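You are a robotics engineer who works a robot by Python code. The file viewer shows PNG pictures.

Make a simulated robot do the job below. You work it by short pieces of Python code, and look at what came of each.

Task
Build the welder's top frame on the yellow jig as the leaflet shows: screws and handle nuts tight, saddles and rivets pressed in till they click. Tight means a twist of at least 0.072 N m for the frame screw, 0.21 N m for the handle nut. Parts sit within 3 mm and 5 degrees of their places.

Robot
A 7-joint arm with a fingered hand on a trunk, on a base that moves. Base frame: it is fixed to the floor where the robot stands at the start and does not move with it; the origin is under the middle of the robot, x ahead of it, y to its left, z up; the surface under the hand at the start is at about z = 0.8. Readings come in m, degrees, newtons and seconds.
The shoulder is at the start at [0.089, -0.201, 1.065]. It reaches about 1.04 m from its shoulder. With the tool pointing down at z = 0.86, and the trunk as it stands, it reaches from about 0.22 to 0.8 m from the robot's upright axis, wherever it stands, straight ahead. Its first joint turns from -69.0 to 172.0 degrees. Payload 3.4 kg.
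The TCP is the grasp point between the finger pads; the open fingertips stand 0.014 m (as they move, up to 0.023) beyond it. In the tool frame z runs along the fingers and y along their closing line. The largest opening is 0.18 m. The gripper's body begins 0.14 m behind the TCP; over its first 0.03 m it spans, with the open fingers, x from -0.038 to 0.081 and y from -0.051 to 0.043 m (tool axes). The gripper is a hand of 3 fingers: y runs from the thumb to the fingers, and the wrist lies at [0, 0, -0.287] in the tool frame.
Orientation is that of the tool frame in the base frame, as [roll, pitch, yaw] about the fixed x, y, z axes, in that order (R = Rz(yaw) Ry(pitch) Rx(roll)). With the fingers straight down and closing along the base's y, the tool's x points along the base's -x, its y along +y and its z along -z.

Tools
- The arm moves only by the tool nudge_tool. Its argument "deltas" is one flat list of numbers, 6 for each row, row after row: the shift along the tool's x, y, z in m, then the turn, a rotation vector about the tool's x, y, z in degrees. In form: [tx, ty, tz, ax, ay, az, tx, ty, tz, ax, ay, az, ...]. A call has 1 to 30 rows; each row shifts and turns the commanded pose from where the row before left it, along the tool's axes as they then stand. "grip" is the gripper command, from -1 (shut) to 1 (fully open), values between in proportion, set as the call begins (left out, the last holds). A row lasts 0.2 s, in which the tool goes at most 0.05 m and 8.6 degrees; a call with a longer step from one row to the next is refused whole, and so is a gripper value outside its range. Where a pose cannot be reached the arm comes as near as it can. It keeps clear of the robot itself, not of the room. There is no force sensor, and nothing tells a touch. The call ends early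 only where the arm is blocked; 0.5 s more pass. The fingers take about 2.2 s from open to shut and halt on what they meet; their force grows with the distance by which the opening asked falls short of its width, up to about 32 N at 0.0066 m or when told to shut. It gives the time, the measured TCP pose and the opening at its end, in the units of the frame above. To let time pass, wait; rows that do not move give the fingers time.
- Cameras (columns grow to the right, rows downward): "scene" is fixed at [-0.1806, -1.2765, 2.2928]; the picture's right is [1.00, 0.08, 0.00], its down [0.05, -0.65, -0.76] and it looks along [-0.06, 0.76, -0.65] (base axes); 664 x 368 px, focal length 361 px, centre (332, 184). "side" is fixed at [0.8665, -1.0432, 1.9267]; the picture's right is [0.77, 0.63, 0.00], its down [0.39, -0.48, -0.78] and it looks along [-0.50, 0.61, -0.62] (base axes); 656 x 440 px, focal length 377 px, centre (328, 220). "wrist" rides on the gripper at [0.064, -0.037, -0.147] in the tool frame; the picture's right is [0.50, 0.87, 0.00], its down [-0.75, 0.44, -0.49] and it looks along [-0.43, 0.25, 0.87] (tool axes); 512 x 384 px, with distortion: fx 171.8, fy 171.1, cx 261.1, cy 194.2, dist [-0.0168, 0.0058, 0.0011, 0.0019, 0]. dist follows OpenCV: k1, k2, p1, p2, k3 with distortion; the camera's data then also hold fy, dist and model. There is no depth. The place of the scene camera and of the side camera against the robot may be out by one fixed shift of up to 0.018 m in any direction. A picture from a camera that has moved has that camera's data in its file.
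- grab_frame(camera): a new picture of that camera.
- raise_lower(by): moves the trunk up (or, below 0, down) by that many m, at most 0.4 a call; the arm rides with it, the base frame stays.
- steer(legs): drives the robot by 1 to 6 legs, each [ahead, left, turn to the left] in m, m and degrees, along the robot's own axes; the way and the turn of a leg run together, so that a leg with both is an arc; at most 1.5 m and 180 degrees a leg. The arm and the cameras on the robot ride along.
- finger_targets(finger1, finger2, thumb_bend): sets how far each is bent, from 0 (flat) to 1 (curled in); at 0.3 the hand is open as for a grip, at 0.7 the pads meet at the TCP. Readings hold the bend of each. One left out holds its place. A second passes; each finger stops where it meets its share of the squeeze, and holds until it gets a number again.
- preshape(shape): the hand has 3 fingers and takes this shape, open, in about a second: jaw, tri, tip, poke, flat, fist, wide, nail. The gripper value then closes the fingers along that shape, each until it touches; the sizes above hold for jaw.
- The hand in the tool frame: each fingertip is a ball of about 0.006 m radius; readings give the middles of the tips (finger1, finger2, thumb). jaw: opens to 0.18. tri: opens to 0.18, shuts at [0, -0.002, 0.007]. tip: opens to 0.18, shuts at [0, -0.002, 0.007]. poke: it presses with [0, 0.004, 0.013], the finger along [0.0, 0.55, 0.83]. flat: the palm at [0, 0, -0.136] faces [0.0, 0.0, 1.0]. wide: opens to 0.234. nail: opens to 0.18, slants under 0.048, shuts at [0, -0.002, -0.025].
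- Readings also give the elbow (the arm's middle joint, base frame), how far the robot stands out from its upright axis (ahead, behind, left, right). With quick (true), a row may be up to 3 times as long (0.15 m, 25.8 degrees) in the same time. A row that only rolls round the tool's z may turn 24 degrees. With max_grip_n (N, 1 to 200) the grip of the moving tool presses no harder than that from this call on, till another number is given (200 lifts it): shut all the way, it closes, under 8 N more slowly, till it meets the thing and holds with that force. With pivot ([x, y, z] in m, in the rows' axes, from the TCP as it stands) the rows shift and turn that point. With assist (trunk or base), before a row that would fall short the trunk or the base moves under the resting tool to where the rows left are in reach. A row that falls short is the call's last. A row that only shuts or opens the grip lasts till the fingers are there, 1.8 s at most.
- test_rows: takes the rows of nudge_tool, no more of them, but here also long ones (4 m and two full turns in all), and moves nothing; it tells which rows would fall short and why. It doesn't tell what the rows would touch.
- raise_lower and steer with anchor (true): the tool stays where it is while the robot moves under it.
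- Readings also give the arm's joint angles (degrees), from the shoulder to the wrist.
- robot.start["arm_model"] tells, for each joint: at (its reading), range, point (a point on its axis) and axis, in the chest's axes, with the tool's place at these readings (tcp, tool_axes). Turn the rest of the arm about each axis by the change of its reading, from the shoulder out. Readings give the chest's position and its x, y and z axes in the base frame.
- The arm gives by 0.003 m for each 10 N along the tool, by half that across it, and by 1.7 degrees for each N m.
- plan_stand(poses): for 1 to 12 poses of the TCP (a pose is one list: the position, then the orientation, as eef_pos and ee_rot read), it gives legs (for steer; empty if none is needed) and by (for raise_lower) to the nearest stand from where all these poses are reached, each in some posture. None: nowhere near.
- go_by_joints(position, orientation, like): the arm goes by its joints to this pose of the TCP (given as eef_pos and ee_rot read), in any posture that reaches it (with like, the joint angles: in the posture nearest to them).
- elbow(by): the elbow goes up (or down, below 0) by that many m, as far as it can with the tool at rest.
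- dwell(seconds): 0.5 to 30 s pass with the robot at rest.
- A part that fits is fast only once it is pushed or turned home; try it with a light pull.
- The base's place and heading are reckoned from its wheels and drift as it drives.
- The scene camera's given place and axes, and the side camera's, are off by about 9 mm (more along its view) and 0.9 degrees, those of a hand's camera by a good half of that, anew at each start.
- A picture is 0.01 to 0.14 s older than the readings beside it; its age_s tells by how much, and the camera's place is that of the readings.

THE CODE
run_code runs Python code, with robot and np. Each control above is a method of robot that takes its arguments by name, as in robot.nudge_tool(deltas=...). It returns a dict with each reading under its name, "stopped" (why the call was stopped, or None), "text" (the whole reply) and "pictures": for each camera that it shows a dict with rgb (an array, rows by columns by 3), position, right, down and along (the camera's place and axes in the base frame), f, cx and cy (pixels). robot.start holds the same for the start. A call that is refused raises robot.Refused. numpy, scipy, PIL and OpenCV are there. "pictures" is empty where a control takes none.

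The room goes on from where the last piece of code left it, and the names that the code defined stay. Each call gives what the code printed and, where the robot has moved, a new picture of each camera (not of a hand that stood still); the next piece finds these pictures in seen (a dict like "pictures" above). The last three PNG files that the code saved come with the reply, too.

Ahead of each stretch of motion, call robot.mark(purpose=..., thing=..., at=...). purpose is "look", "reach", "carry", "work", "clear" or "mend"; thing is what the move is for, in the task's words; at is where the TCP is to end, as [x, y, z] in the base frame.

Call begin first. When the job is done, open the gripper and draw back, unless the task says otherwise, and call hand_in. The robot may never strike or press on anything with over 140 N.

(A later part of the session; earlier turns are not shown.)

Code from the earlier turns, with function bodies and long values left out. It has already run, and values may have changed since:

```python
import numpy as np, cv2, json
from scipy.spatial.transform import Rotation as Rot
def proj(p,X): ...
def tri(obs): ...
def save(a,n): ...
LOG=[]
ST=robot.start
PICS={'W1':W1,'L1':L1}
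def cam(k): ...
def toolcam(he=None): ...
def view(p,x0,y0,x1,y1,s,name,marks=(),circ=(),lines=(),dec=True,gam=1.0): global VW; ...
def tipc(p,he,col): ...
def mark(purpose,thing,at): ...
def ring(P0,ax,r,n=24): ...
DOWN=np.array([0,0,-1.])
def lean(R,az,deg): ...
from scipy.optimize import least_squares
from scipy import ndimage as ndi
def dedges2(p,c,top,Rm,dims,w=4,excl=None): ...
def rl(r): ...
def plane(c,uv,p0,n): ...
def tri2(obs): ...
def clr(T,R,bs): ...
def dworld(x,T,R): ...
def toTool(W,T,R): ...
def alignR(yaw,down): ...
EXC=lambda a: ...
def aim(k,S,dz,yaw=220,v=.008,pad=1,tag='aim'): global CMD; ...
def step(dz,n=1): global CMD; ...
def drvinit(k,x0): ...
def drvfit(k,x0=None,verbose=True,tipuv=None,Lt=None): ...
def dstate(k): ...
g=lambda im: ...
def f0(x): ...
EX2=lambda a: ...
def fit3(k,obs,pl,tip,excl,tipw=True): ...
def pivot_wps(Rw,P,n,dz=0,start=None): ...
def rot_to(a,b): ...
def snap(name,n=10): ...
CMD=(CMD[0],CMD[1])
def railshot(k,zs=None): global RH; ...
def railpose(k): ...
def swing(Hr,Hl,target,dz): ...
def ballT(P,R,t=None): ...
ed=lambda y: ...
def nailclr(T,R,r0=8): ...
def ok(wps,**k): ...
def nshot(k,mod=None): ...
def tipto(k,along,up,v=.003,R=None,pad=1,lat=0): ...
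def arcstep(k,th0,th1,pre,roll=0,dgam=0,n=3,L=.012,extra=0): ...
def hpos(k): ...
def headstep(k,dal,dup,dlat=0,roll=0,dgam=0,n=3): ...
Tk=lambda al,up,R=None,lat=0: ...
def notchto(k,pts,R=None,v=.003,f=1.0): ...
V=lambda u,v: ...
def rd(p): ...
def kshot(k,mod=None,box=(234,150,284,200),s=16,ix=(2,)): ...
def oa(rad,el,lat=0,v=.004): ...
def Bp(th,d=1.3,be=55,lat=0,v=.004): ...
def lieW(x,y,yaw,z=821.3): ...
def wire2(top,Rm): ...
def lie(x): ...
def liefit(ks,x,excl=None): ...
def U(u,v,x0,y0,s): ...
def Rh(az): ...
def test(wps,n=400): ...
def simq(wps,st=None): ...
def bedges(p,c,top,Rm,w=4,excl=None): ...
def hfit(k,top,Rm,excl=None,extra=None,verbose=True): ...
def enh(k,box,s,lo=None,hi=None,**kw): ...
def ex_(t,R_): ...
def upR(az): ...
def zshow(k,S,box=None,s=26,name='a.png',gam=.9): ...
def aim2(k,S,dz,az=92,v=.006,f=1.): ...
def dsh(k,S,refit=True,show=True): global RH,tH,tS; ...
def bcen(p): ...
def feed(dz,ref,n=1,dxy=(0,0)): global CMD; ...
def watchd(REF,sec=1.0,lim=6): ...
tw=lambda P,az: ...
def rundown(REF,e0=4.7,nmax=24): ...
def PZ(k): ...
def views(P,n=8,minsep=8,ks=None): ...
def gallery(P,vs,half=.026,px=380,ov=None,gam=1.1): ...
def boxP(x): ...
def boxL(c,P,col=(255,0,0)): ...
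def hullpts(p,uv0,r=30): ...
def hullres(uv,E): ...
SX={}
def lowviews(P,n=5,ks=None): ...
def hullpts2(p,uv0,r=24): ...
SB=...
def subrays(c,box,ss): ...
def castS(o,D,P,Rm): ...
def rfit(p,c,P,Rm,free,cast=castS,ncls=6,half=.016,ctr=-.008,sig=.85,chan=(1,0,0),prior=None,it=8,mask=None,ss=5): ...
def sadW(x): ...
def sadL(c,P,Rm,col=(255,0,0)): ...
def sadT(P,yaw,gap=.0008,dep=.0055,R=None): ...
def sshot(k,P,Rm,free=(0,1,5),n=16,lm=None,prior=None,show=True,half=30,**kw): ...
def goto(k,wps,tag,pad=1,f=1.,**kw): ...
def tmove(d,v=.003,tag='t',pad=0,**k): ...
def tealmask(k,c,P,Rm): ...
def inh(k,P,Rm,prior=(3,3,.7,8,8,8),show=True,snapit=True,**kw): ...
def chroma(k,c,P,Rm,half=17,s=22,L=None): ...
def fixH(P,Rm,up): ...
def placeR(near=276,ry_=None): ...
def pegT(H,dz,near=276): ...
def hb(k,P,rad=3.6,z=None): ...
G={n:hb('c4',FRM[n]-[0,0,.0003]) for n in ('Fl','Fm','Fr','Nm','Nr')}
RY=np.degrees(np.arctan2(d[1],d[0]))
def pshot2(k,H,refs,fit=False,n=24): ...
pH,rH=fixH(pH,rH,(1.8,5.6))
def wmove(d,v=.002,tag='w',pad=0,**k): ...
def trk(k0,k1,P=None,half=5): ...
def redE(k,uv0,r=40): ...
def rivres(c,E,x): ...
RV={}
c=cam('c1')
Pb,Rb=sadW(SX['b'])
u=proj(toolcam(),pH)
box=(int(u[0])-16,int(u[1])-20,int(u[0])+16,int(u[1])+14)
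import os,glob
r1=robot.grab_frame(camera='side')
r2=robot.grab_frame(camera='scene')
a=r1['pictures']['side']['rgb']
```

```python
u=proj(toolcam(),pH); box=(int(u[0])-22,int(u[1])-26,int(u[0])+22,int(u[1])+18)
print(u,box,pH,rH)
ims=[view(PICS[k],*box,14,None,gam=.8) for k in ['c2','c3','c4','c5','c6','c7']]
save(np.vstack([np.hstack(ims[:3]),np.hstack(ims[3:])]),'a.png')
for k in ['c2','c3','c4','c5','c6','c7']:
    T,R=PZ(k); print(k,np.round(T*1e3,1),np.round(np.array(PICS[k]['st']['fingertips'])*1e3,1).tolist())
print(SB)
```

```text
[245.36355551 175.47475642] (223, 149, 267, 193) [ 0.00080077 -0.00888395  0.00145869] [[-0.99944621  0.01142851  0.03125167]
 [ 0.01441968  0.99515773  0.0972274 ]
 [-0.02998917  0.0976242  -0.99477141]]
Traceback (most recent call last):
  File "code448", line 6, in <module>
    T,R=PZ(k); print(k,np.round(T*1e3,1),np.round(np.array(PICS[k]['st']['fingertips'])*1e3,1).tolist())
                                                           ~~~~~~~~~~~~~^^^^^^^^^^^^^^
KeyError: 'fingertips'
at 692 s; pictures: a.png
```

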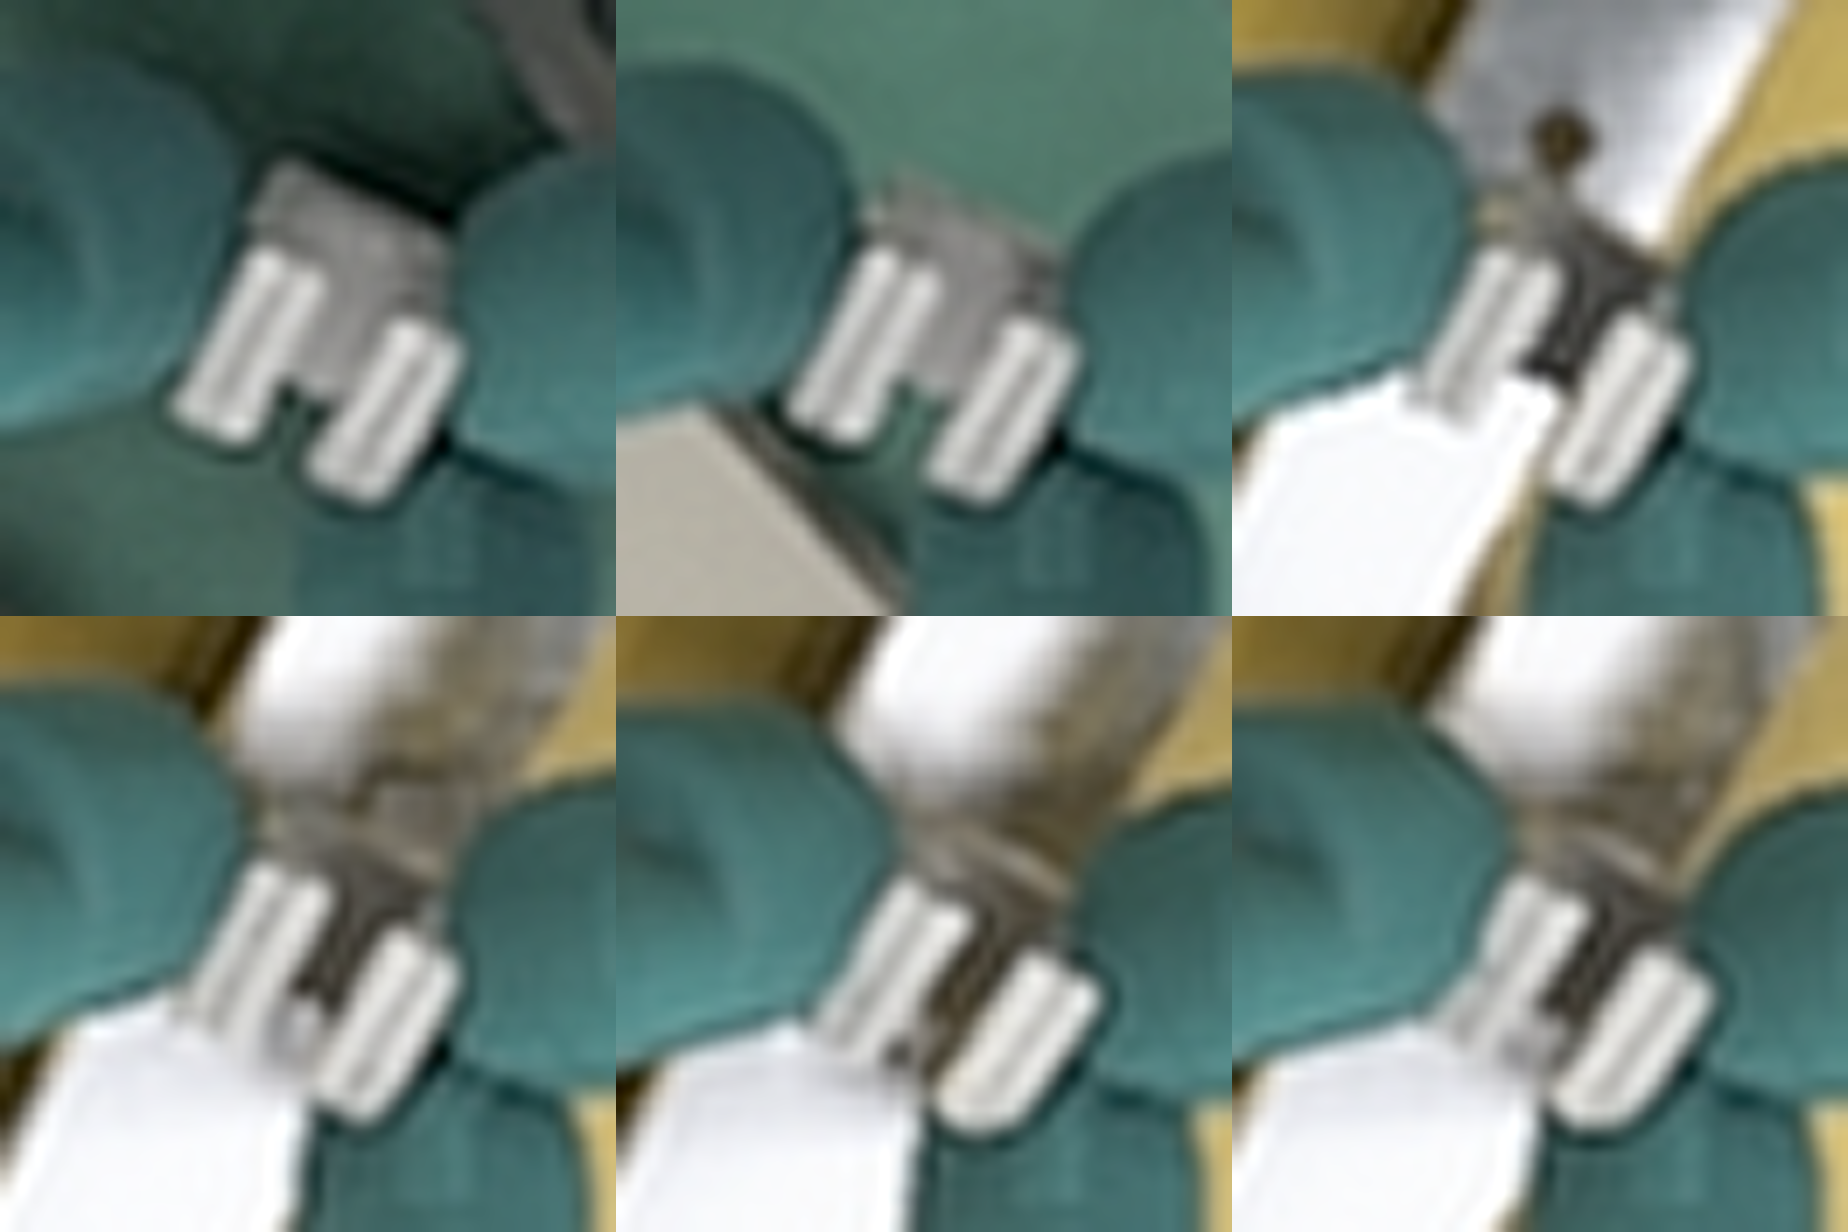

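```python
print(SB); print({k:v for k,v in ST.items() if k not in('pictures','text')})
c=toolcam()
save(np.hstack([view(PICS['c7'],*box,20,None,gam=.8,circ=tipc(PICS['c7'],None,(255,0,255))),view(PICS['c7'],*box,20,None,gam=.8,lines=sadL(c,pH,rH))]),'a.png')
```

```text
[[-0.007   0.007   0.0055  0.0079 -0.0166  0.    ]
 [-0.007   0.007  -0.0079 -0.0055 -0.0166  0.    ]
 [-0.007   0.007   0.0026  0.0055 -0.0025  0.    ]
 [-0.007   0.007  -0.0055 -0.0026 -0.0025  0.    ]
 [-0.007   0.007  -0.0055  0.0055 -0.0166 -0.014 ]]
{'stopped': None, 'time': 692.1, 'eef_pos': [0.5258, 0.1416, 0.8576], 'ee_rot': [174.1, -2.1, -85.3], 'gripper_width': 0.0085, 'shape': 'fingers', 'bend': [0.7, 0.7, 0.66], 'fingertips': [[0.0054, 0.0046, 0.0082], [-0.0061, 0.0036, 0.0068], [-0.0001, -0.0177, 0.0086]], 'joint angles': [-52.5, 141.3, 25.6, 90.7, -53.0, 57.2, 60.4], 'elbow': [0.4711, -0.1339, 1.3454], "joints allow a turn about the tool's z of": [110.0, -240.0], 'trunk travel left (down, up)': [-0.308, 0.235], 'robot x, y, heading': [-0.0472, -0.0226, 42.2], 'stands out': [0.651, 0.284, 0.254, 0.521], 'chest position': [-0.0281, -0.0083, 1.1984], 'chest axes': [[0.7416, 0.6671, -0.0705], [-0.6685, 0.7437, 0.0045], [0.0555, 0.0438, 0.9975]]}
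at 692 s; pictures: a.png
```

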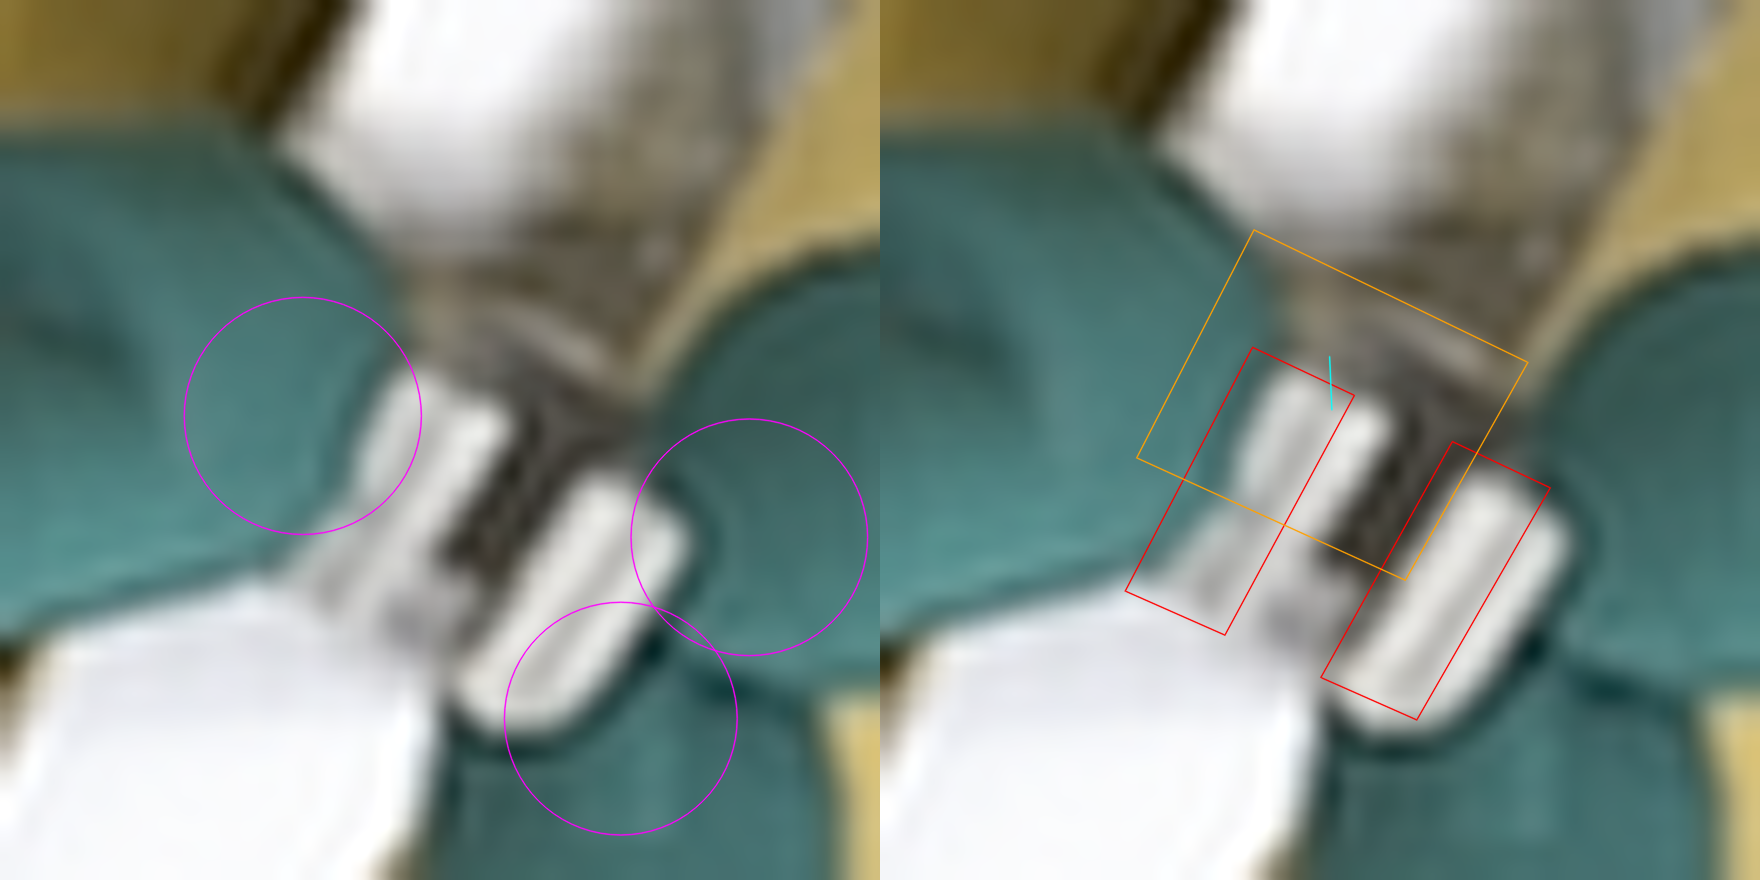

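```python
c=dict(toolcam())
def topmask(c,P,Rm,it=9):
    top=np.zeros((384*4,512*4),np.uint8); q=proj(c,P+np.array([[-7,-7.9,0],[7,-7.9,0],[7,7.9,0],[-7,7.9,0]])*1e-3@Rm.T); cv2.fillConvexPoly(top,np.round((q+.5)*4-.5).astype(np.int32),1)
    return cv2.dilate(top,np.ones((it,it),np.uint8))[2::4,2::4]>0
def piv(P,Rm,rv,dt=(0,0,0)):
    tip=P-Rm[:,2]*.0244; R2=Rot.from_rotvec(np.radians(rv)).as_matrix()@Rm; return tip+np.array(dt)*1e-3+R2[:,2]*.0244,R2
ims=[]
for rv,dt in [((4.5,-2,4),(0,0,-.7)),((4.5,0,4),(-.8,0,-.7)),((5,1.5,4),(0,0,-.7))]:
    P1,R1=piv(pH,rH,rv,dt); print(np.round(P1*1e3,1),np.round(np.degrees(R1[:2,2]),1))
    fl=[(proj(c,P1+np.array([[-7,-5.5,-14],[7,-5.5,-14],[7,5.5,-14],[-7,5.5,-14],[-7,-5.5,-14]])*1e-3@R1.T),(0,255,0))]
    ims.append(view(PICS['c7'],*box,14,None,gam=.8,lines=sadL(c,P1,R1)+fl))
fl=[(proj(c,pH+np.array([[-7,-5.5,-14],[7,-5.5,-14],[7,5.5,-14],[-7,5.5,-14],[-7,-5.5,-14]])*1e-3@rH.T),(0,255,0))]
save(np.vstack([np.hstack(ims),np.hstack([view(PICS[k],*box,14,None,gam=.8,lines=sadL(c,pH,rH)+fl) for k in ['c3','c4','c5']])]),'a.png')
for k in ['c0','c1','c2','c3','c4','c5','c6','c7']:
    T,R=PZ(k); print(k,np.round(T*1e3,1),np.round(np.array(PICS[k]['rd']['fingertips'])*1e3,1).tolist())
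```

```text
[ 1.4 -6.9  1.1] [ 3.2 10.2]
[-0.2 -6.9  1. ] [ 1.2 10.1]
[-0.1 -6.8  1.1] [-0.3 10.6]
c0 [ 511.7 -415.5  863.6] [[15.2, 7.3, 8.6], [-15.6, 8.6, 7.7], [-0.8, -30.6, 6.7]]
c1 [ 512.6 -420.1  827. ] [[6.6, 2.6, 7.9], [-5.8, 3.8, 7.2], [-0.8, -30.6, 6.7]]
c2 [ 514.6 -417.4  826.5] [[6.4, 4.6, 6.7], [-5.7, 4.2, 8.1], [0.0, -21.1, 7.9]]
c3 [ 514.3 -413.2  866.6] [[6.4, 4.6, 6.7], [-5.7, 4.2, 8.1], [0.0, -21.1, 7.9]]
c4 [526.9 150.8 879.4] [[6.4, 4.6, 6.7], [-6.1, 3.4, 7.7], [0.0, -21.1, 7.9]]
c5 [527.  149.2 858.8] [[6.4, 4.6, 6.7], [-6.1, 3.4, 7.7], [0.0, -21.1, 7.9]]
c6 [526.3 149.3 855.7] [[5.4, 4.6, 8.2], [-4.8, 2.9, 6.8], [-0.1, -17.7, 8.6]]
c7 [525.7 148.4 858.5] [[5.4, 4.6, 8.2], [-6.1, 3.6, 6.8], [-0.1, -17.7, 8.6]]
at 692 s; pictures: a.png
```

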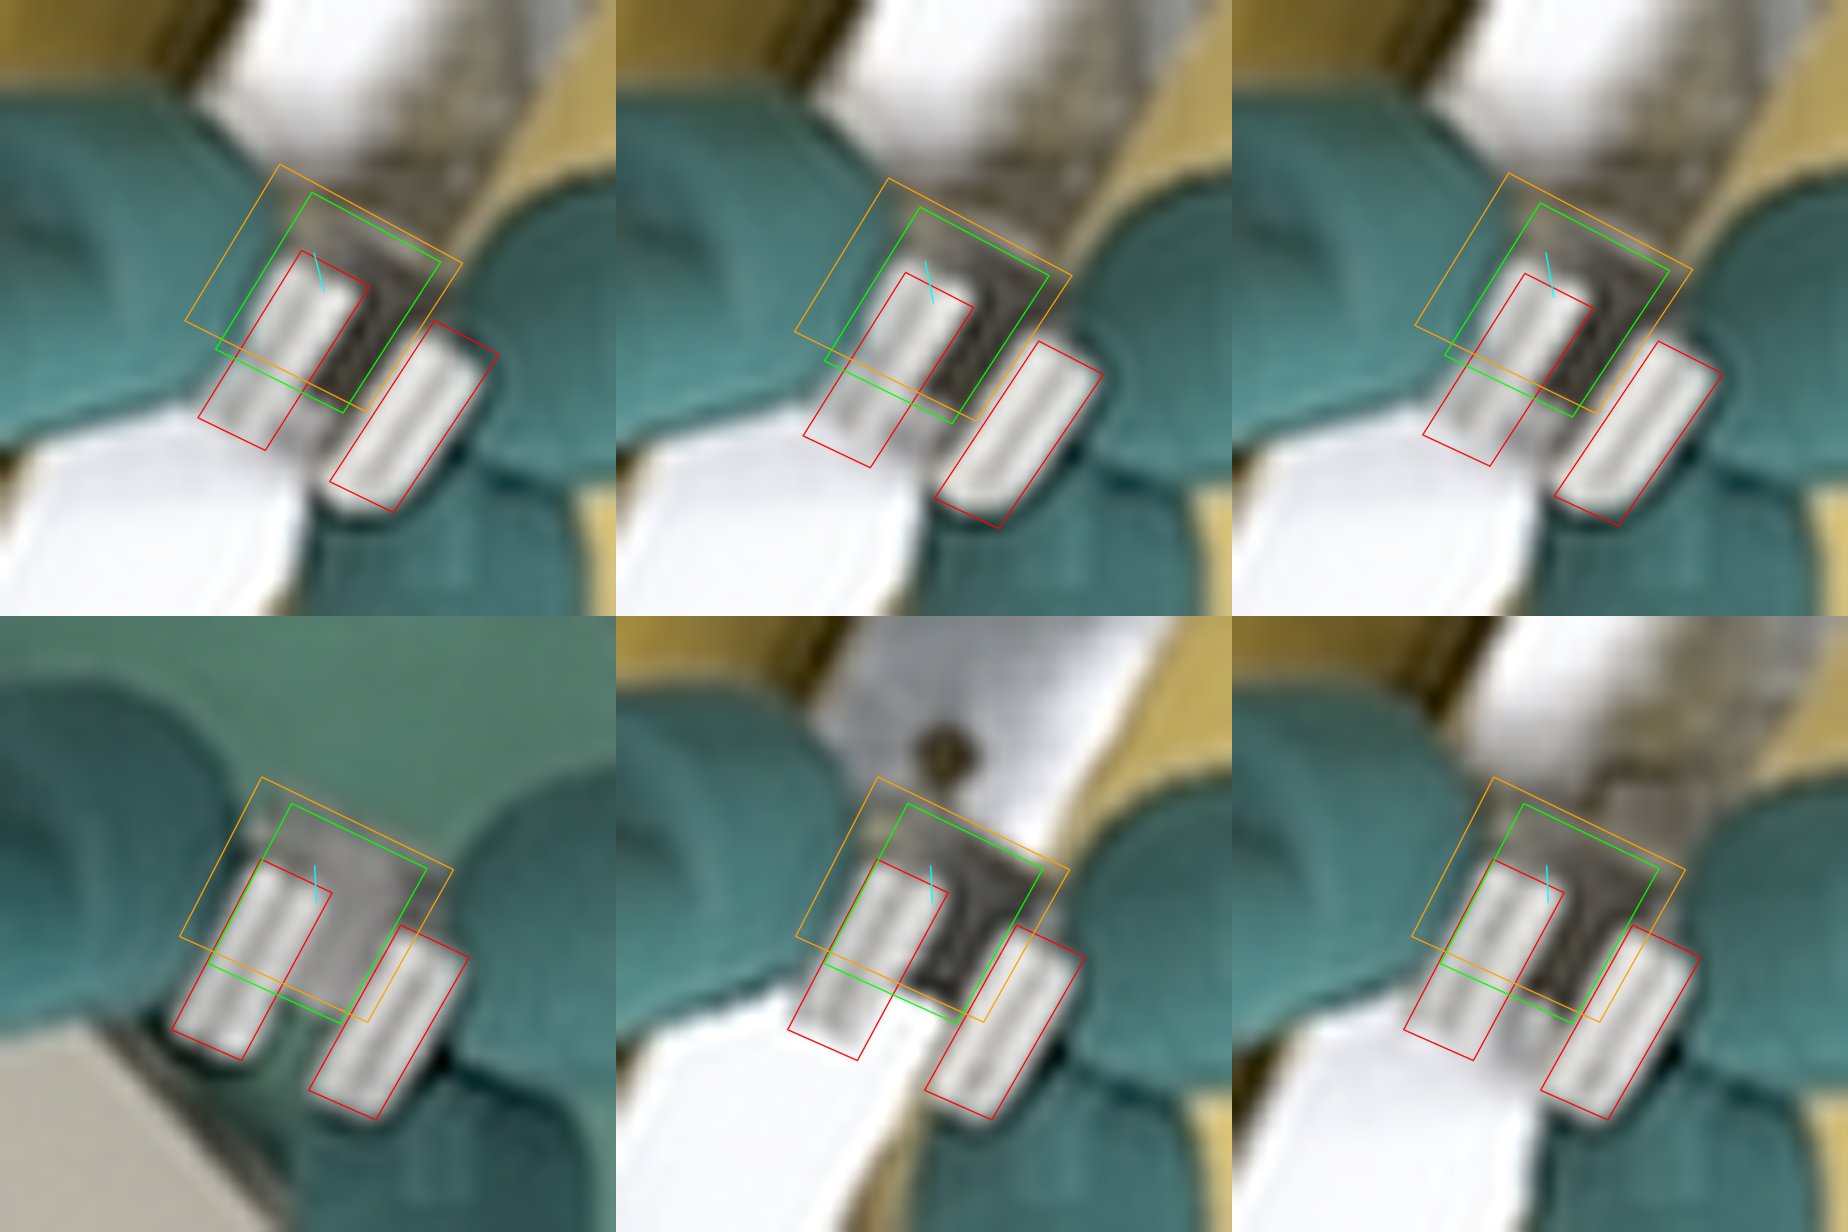

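```python
pH,rH=piv(pH,rH,(4.5,0,4),(-.6,0,-.7))
def tiltT(H,tilt,az,e,zlow,near=276,side=0.,r_=.00225):
    d=np.array([np.cos(np.radians(az)),np.sin(np.radians(az)),0]); R=lean(placeR(near),az,tilt)
    tip=H+d*e*1e-3+np.cross([0,0,1],d)*side*1e-3+[0,0,zlow*1e-3+r_*abs(np.sin(np.radians(tilt)))]
    return tip-R@(pH-rH[:,2]*.0244),R
Hh=G['Fl']+np.r_[(hb('c7',G['Fm']-[0,0,.0003])-G['Fm'])[:2],0]; print(Hh, G['Fl'], hb('c4',G['Fl']), hb('c4',G['Fm'])-G['Fm'], hb('c5',G['Fm'])-G['Fm'])
AZ=RY+90
w=[tiltT(Hh,18,AZ,-1.5,.8)]
print(w[0][0],CMD[0]); print(ok(w)); print(simq(w))
```

```text
[0.5351463  0.14891437 0.8302    ] [0.53521179 0.14888271 0.8302    ] [0.53527497 0.14880102 0.8302    ] [6.73698792e-05 1.45859496e-05 0.00000000e+00] [-7.10500872e-05  7.26341506e-05  0.00000000e+00]
[0.52219533 0.14730101 0.85497314] [0.52570009 0.14712364 0.85833977]
True
[522 147 855] [-47 147  21 101 -67  46  75] e 0.0000 elbow [ 0.45 -0.11  1.38] min z 1.35 wrist [0.48 0.15 1.14]
None
at 692 s; pictures: scene, wrist, side
```

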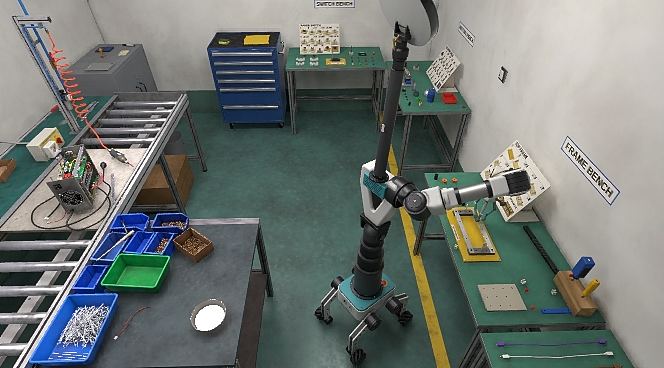

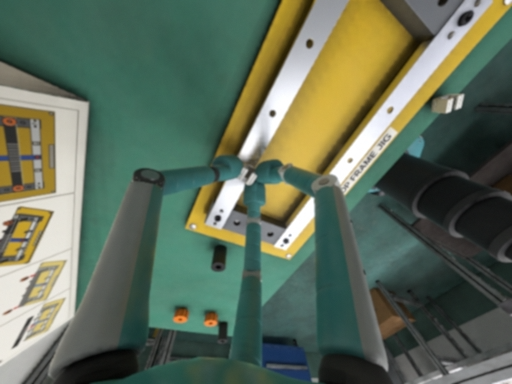

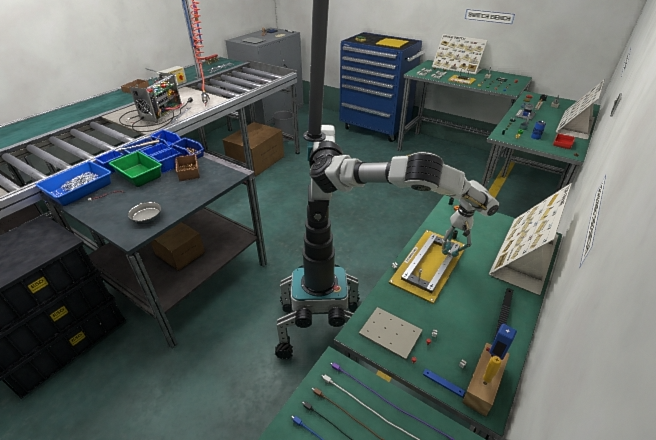

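```python
w=[tiltT(Hh,16,AZ,-1.5,1.2)]
mark('carry','white saddle',w[0][0]); goto('c7',w,'tilt',w=5,pad=2)
def pshot3(k,H,refs,k0=None,n=24):
    Hh=pshot2(k,H,refs,n=n); T,R=PZ(k); Rw=R@rH; tip=T+R@(pH-rH[:,2]*.0244)-Hh; d=np.array([np.cos(np.radians(AZ)),np.sin(np.radians(AZ)),0])
    tl=np.arccos(min(1,Rw[2,2])); print('  e %.2f side %.2f zlow %.2f tilt %.1f'%(tip@d*1e3,tip@np.cross([0,0,1],d)*1e3,tip[2]*1e3-2.25*np.sin(tl),np.degrees(tl)), 'shift px',trk(k0,k) if k0 else '')
    return Hh
Hh=pshot3('c8',G['Fl'],['Fm','Fr'],'c7')
```

```text
t 693.4 pos [523.1 148.7 856.3] w 0.0085 q [-50 141  28 100 -72  53  75] err [0.1 2.6 0.7] [-0.14 -0.14 -0.18]
c8 t 693.4 ref [[-0.2, -0.1], [0.0, -0.2]] peg-hole [1.8 1.1 3.1] lean [-15.8  -1.7] yaw -0.0 pose-cmd [0.2 2.  1.4] [[5.4, 4.6, 8.2], [-6.1, 3.6, 6.8], [-0.1, -17.7, 8.6]]
  e -1.91 side -0.88 zlow 2.45 tilt 16.1 shift px [ 0.05 -0.08]
at 693 s; pictures: scene, wrist, side, a.png
```

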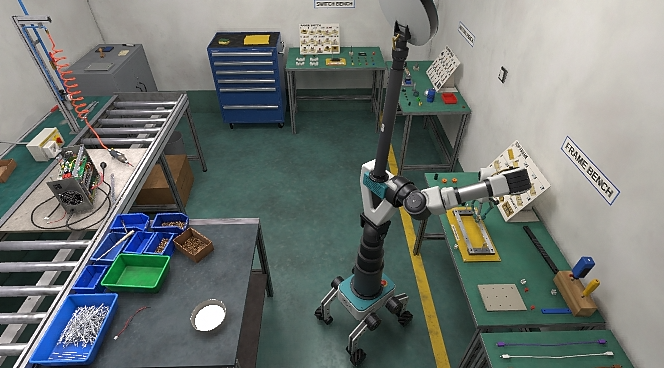

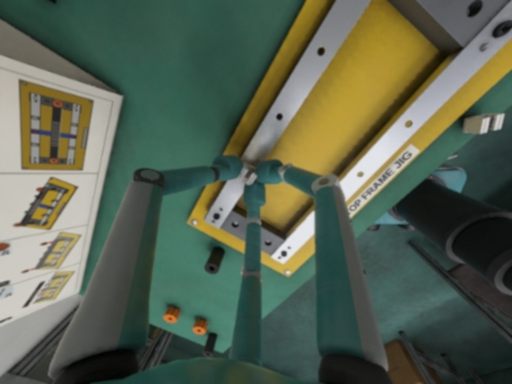

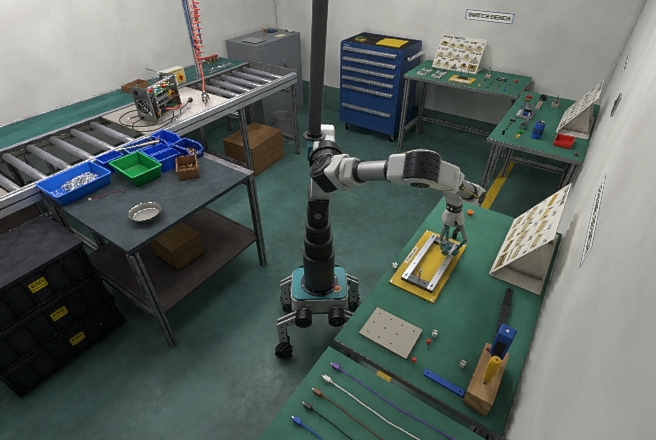

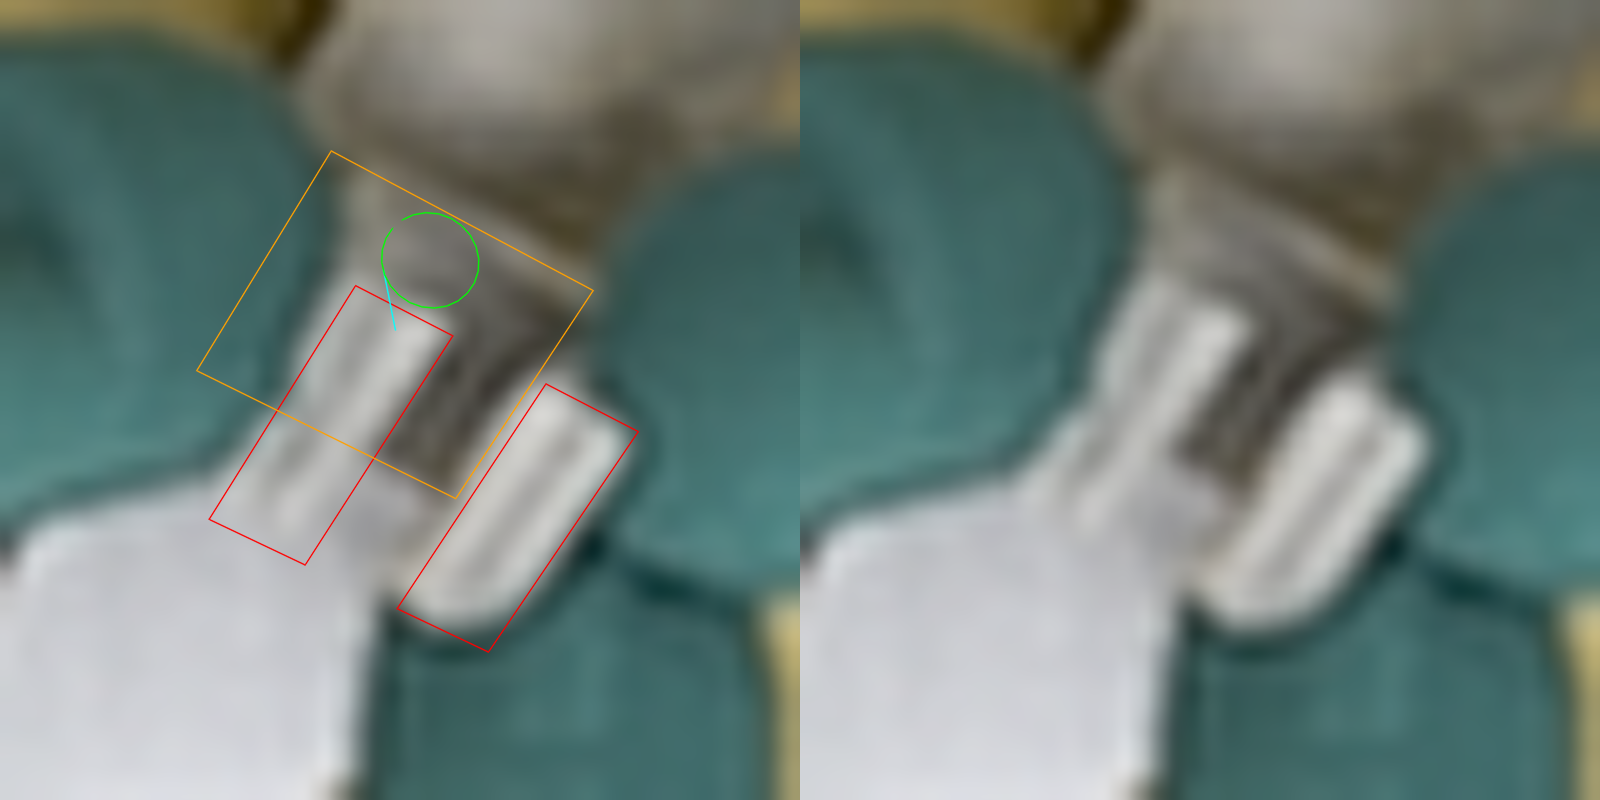

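```python
w=[tiltT(Hh,16,AZ,-1.5,.8),tiltT(Hh,16,AZ,-1.5,-1.0)]
mark('carry','white saddle',w[-1][0]); goto('c8',w,'dip',v=.002,pad=1)
Hh=pshot3('c9',G['Fl'],['Fm','Fr'],'c8')
```

```text
t 694.2 pos [522.4 146.  853.5] w 0.0071 q [-51 141  28 100 -72  53  75] err [-0.3  0.7  1.3] [-0.18 -0.22 -0.21]
c9 t 694.2 ref [[-0.2, -0.1], [0.1, -0.3]] peg-hole [ 1.8 -0.4  0.2] lean [-15.8  -1.3] yaw -0.1 pose-cmd [0.4 1.4 2. ] [[5.0, 4.0, 7.1], [-6.1, 4.2, 6.1], [0.1, -16.5, 7.7]]
  e -1.70 side 0.59 zlow -0.45 tilt 16.1 shift px [0.01 0.46]
at 694 s; pictures: scene, wrist, side, a.png
```

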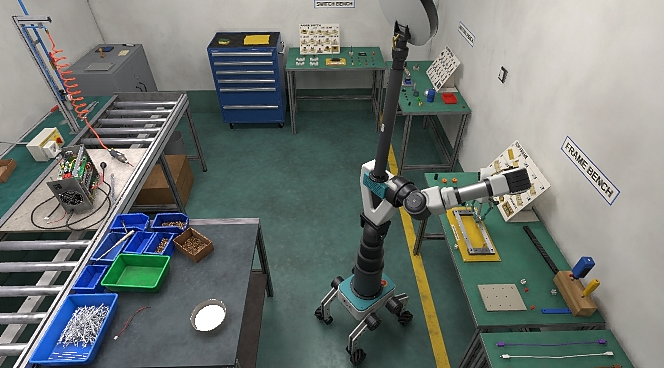

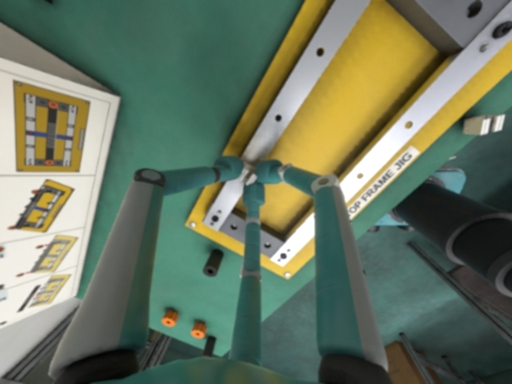

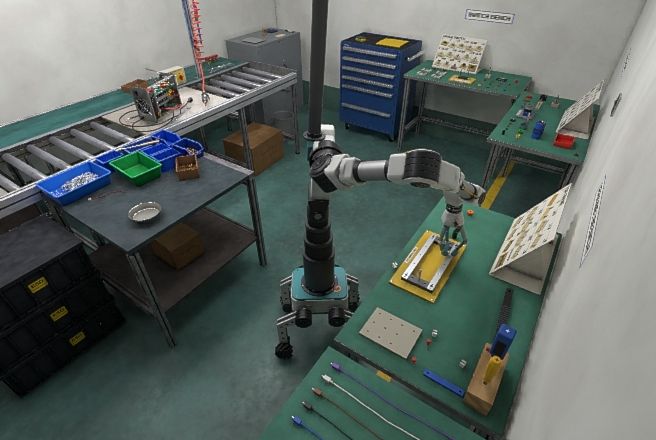

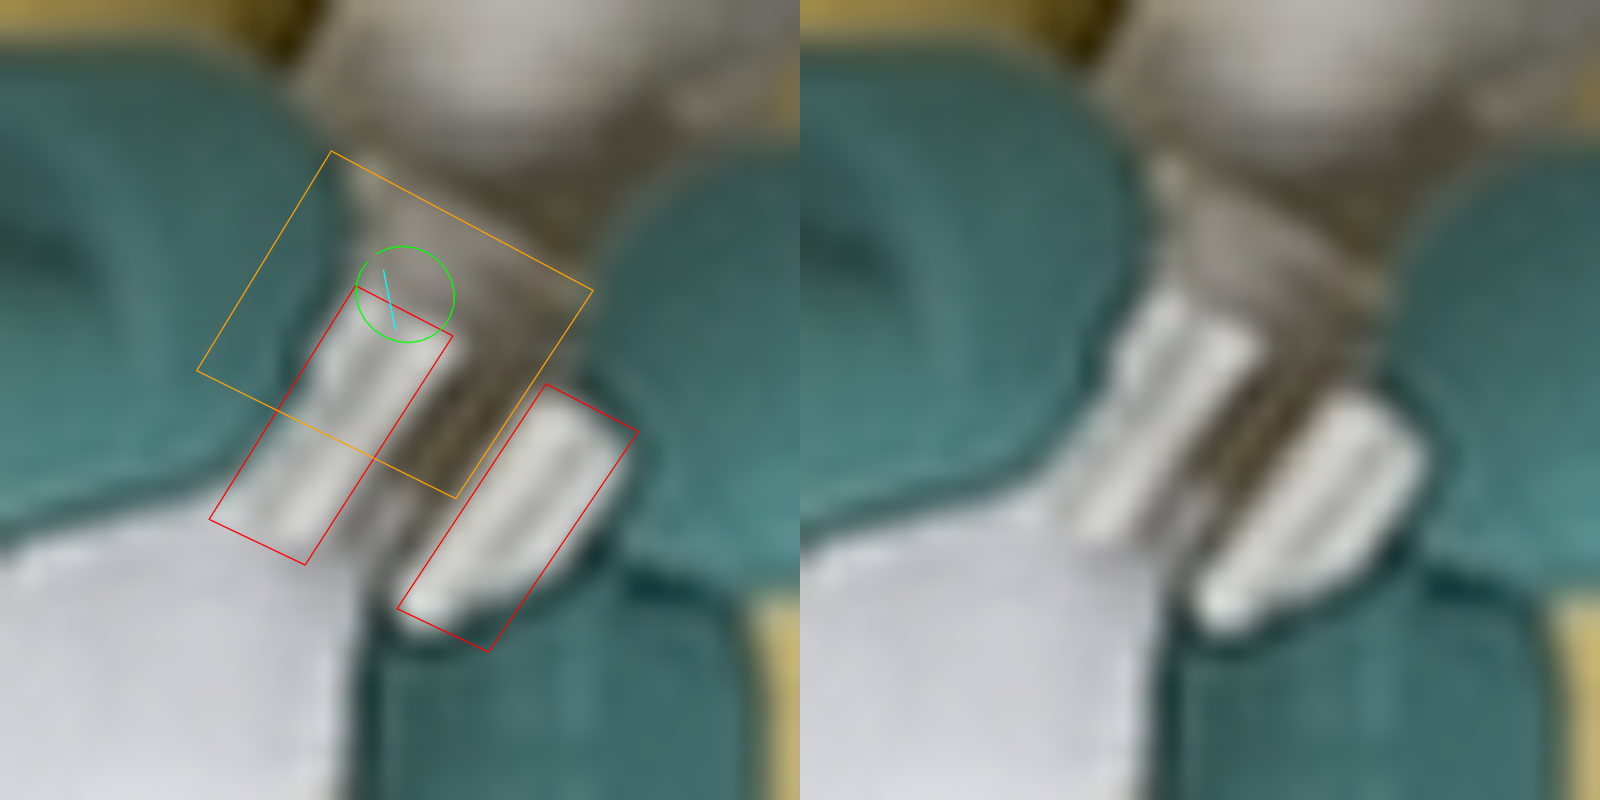

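```python
box2=(215,145,279,209)
def grid(b,st=8): return [([(x,b[1]),(x,b[3])],(255,255,0)) for x in range(b[0]+st//2,b[2],st)]+[([(b[0],y),(b[2],y)],(255,255,0)) for y in range(b[1]+st//2,b[3],st)]
ims=[view(PICS[k],*box2,10,None,gam=.7,lines=grid(box2,16),circ=tipc(PICS[k],None,(255,0,255))) for k in ['c1','c3','c5','c6','c8','c9']]
save(np.vstack([np.hstack(ims[:3]),np.hstack(ims[3:])]),'a.png')
for tag,r in LOG[-12:]: print(tag,r['time'],r['gripper_width'],r['bend'],np.round(np.array(r['fingertips'])*1e3,1).tolist())
print(ST['text'])
```

```text
ft 678.5 0.0275 [0.65, 0.65, 0.59] [[15.2, 7.3, 8.6], [-15.6, 8.6, 7.7], [-0.8, -30.6, 6.7]]
c1 680.2 0.02 [0.7, 0.7, 0.59] [[6.6, 2.6, 7.9], [-5.8, 3.8, 7.2], [-0.8, -30.6, 6.7]]
t 681.0 0.02 [0.7, 0.7, 0.59] [[6.6, 2.6, 7.9], [-5.8, 3.8, 7.2], [-0.8, -30.6, 6.7]]
ft 682.3 0.0116 [0.7, 0.7, 0.65] [[6.4, 4.6, 6.7], [-5.7, 4.2, 8.1], [-0.5, -21.7, 9.0]]
hold 682.9 0.0105 [0.7, 0.7, 0.65] [[6.4, 4.6, 6.7], [-5.7, 4.2, 8.1], [0.0, -21.1, 7.9]]
c3 684.7 0.0105 [0.7, 0.7, 0.65] [[6.4, 4.6, 6.7], [-5.7, 4.2, 8.1], [0.0, -21.1, 7.9]]
c4 688.4 0.0104 [0.7, 0.7, 0.65] [[6.4, 4.6, 6.7], [-6.1, 3.4, 7.7], [0.0, -21.1, 7.9]]
c5 689.9 0.0104 [0.7, 0.7, 0.65] [[6.4, 4.6, 6.7], [-6.1, 3.4, 7.7], [0.0, -21.1, 7.9]]
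c6 691.3 0.0084 [0.7, 0.7, 0.66] [[5.4, 4.6, 8.2], [-4.8, 2.9, 6.8], [-0.1, -17.7, 8.6]]
w 692.1 0.0085 [0.7, 0.7, 0.66] [[5.4, 4.6, 8.2], [-6.1, 3.6, 6.8], [-0.1, -17.7, 8.6]]
tilt 693.4 0.0085 [0.7, 0.7, 0.66] [[5.4, 4.6, 8.2], [-6.1, 3.6, 6.8], [-0.1, -17.7, 8.6]]
dip 694.2 0.0071 [0.7, 0.7, 0.66] [[5.0, 4.0, 7.1], [-6.1, 4.2, 6.1], [0.1, -16.5, 7.7]]
time: 694.2
eef_pos: [0.5227, 0.1395, 0.8532]
ee_rot: [-174.2, -2.3, -81.9]
gripper_width: 0.0071
shape: fingers
bend: [0.7, 0.7, 0.66]
fingertips: [[0.005, 0.004, 0.0071], [-0.0061, 0.0042, 0.0061], [0.0001, -0.0165, 0.0077]]
joint angles: [-50.9, 141.1, 28.3, 99.8, -71.8, 52.7, 75.4]
elbow: [0.4674, -0.1307, 1.3576]
joints allow a turn about the tool's z of: [100.0, -250.0]
trunk travel left (down, up): [-0.308, 0.235]
robot x, y, heading: [-0.0471, -0.0225, 42.2]
stands out: [0.62, 0.284, 0.254, 0.522]
chest position: [-0.0297, -0.0087, 1.202]
chest axes: [[0.7417, 0.6672, -0.0686], [-0.6685, 0.7437, 0.0044], [0.0539, 0.0426, 0.9976]]
at 694 s; pictures: a.png
```

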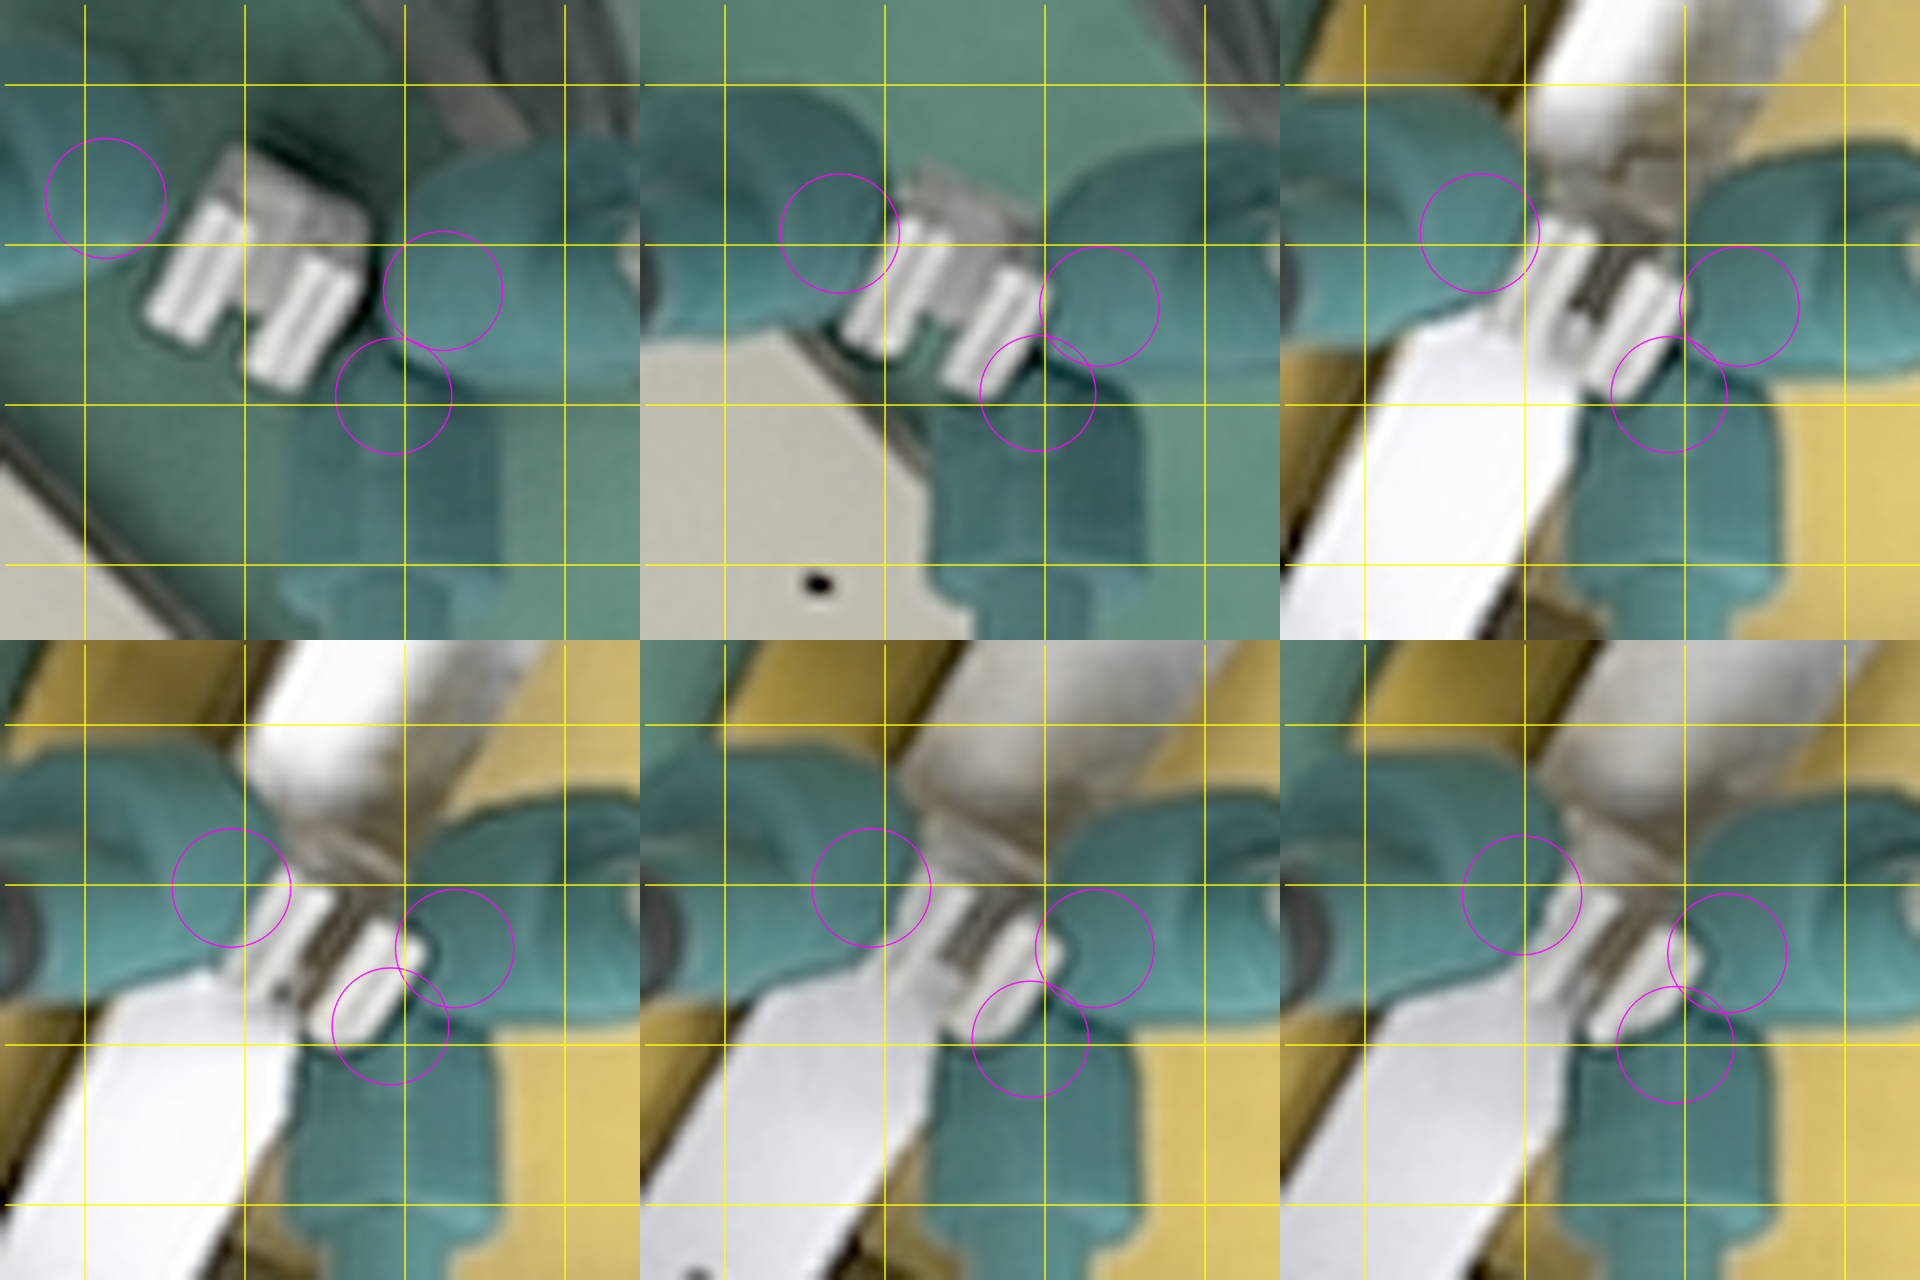

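```python
d_=np.array([np.cos(np.radians(AZ)),np.sin(np.radians(AZ)),0]); s_=np.cross([0,0,1],d_)
mark('carry','white saddle',CMD[0]+d_*.0027); wmove(d_*2.7-s_*.5+[0,0,-.2],v=.001,pad=1)
Hh=pshot3('c10',G['Fl'],['Fm','Fr'],'c9')
```

```text
t 695.4 pos [522.4 148.  851.6] w 0.0074 q [-51 141  28 100 -72  52  76] err [ 2.4  2.4 -0.4] [-0.28 -0.23 -0.21]
c10 t 695.4 ref [[-0.6, 0.2], [-0.2, 0.1]] peg-hole [ 0.1  0.1 -2. ] lean [-15.8  -1.2] yaw -0.0 pose-cmd [ 1.1  2.2 -0.1] [[6.8, 2.9, 7.2], [-4.7, 1.6, 7.2], [0.4, -18.1, 8.9]]
  e -0.09 side -0.14 zlow -2.65 tilt 16.1 shift px [-0.43 -1.68]
at 695 s; pictures: scene, wrist, side, a.png
```

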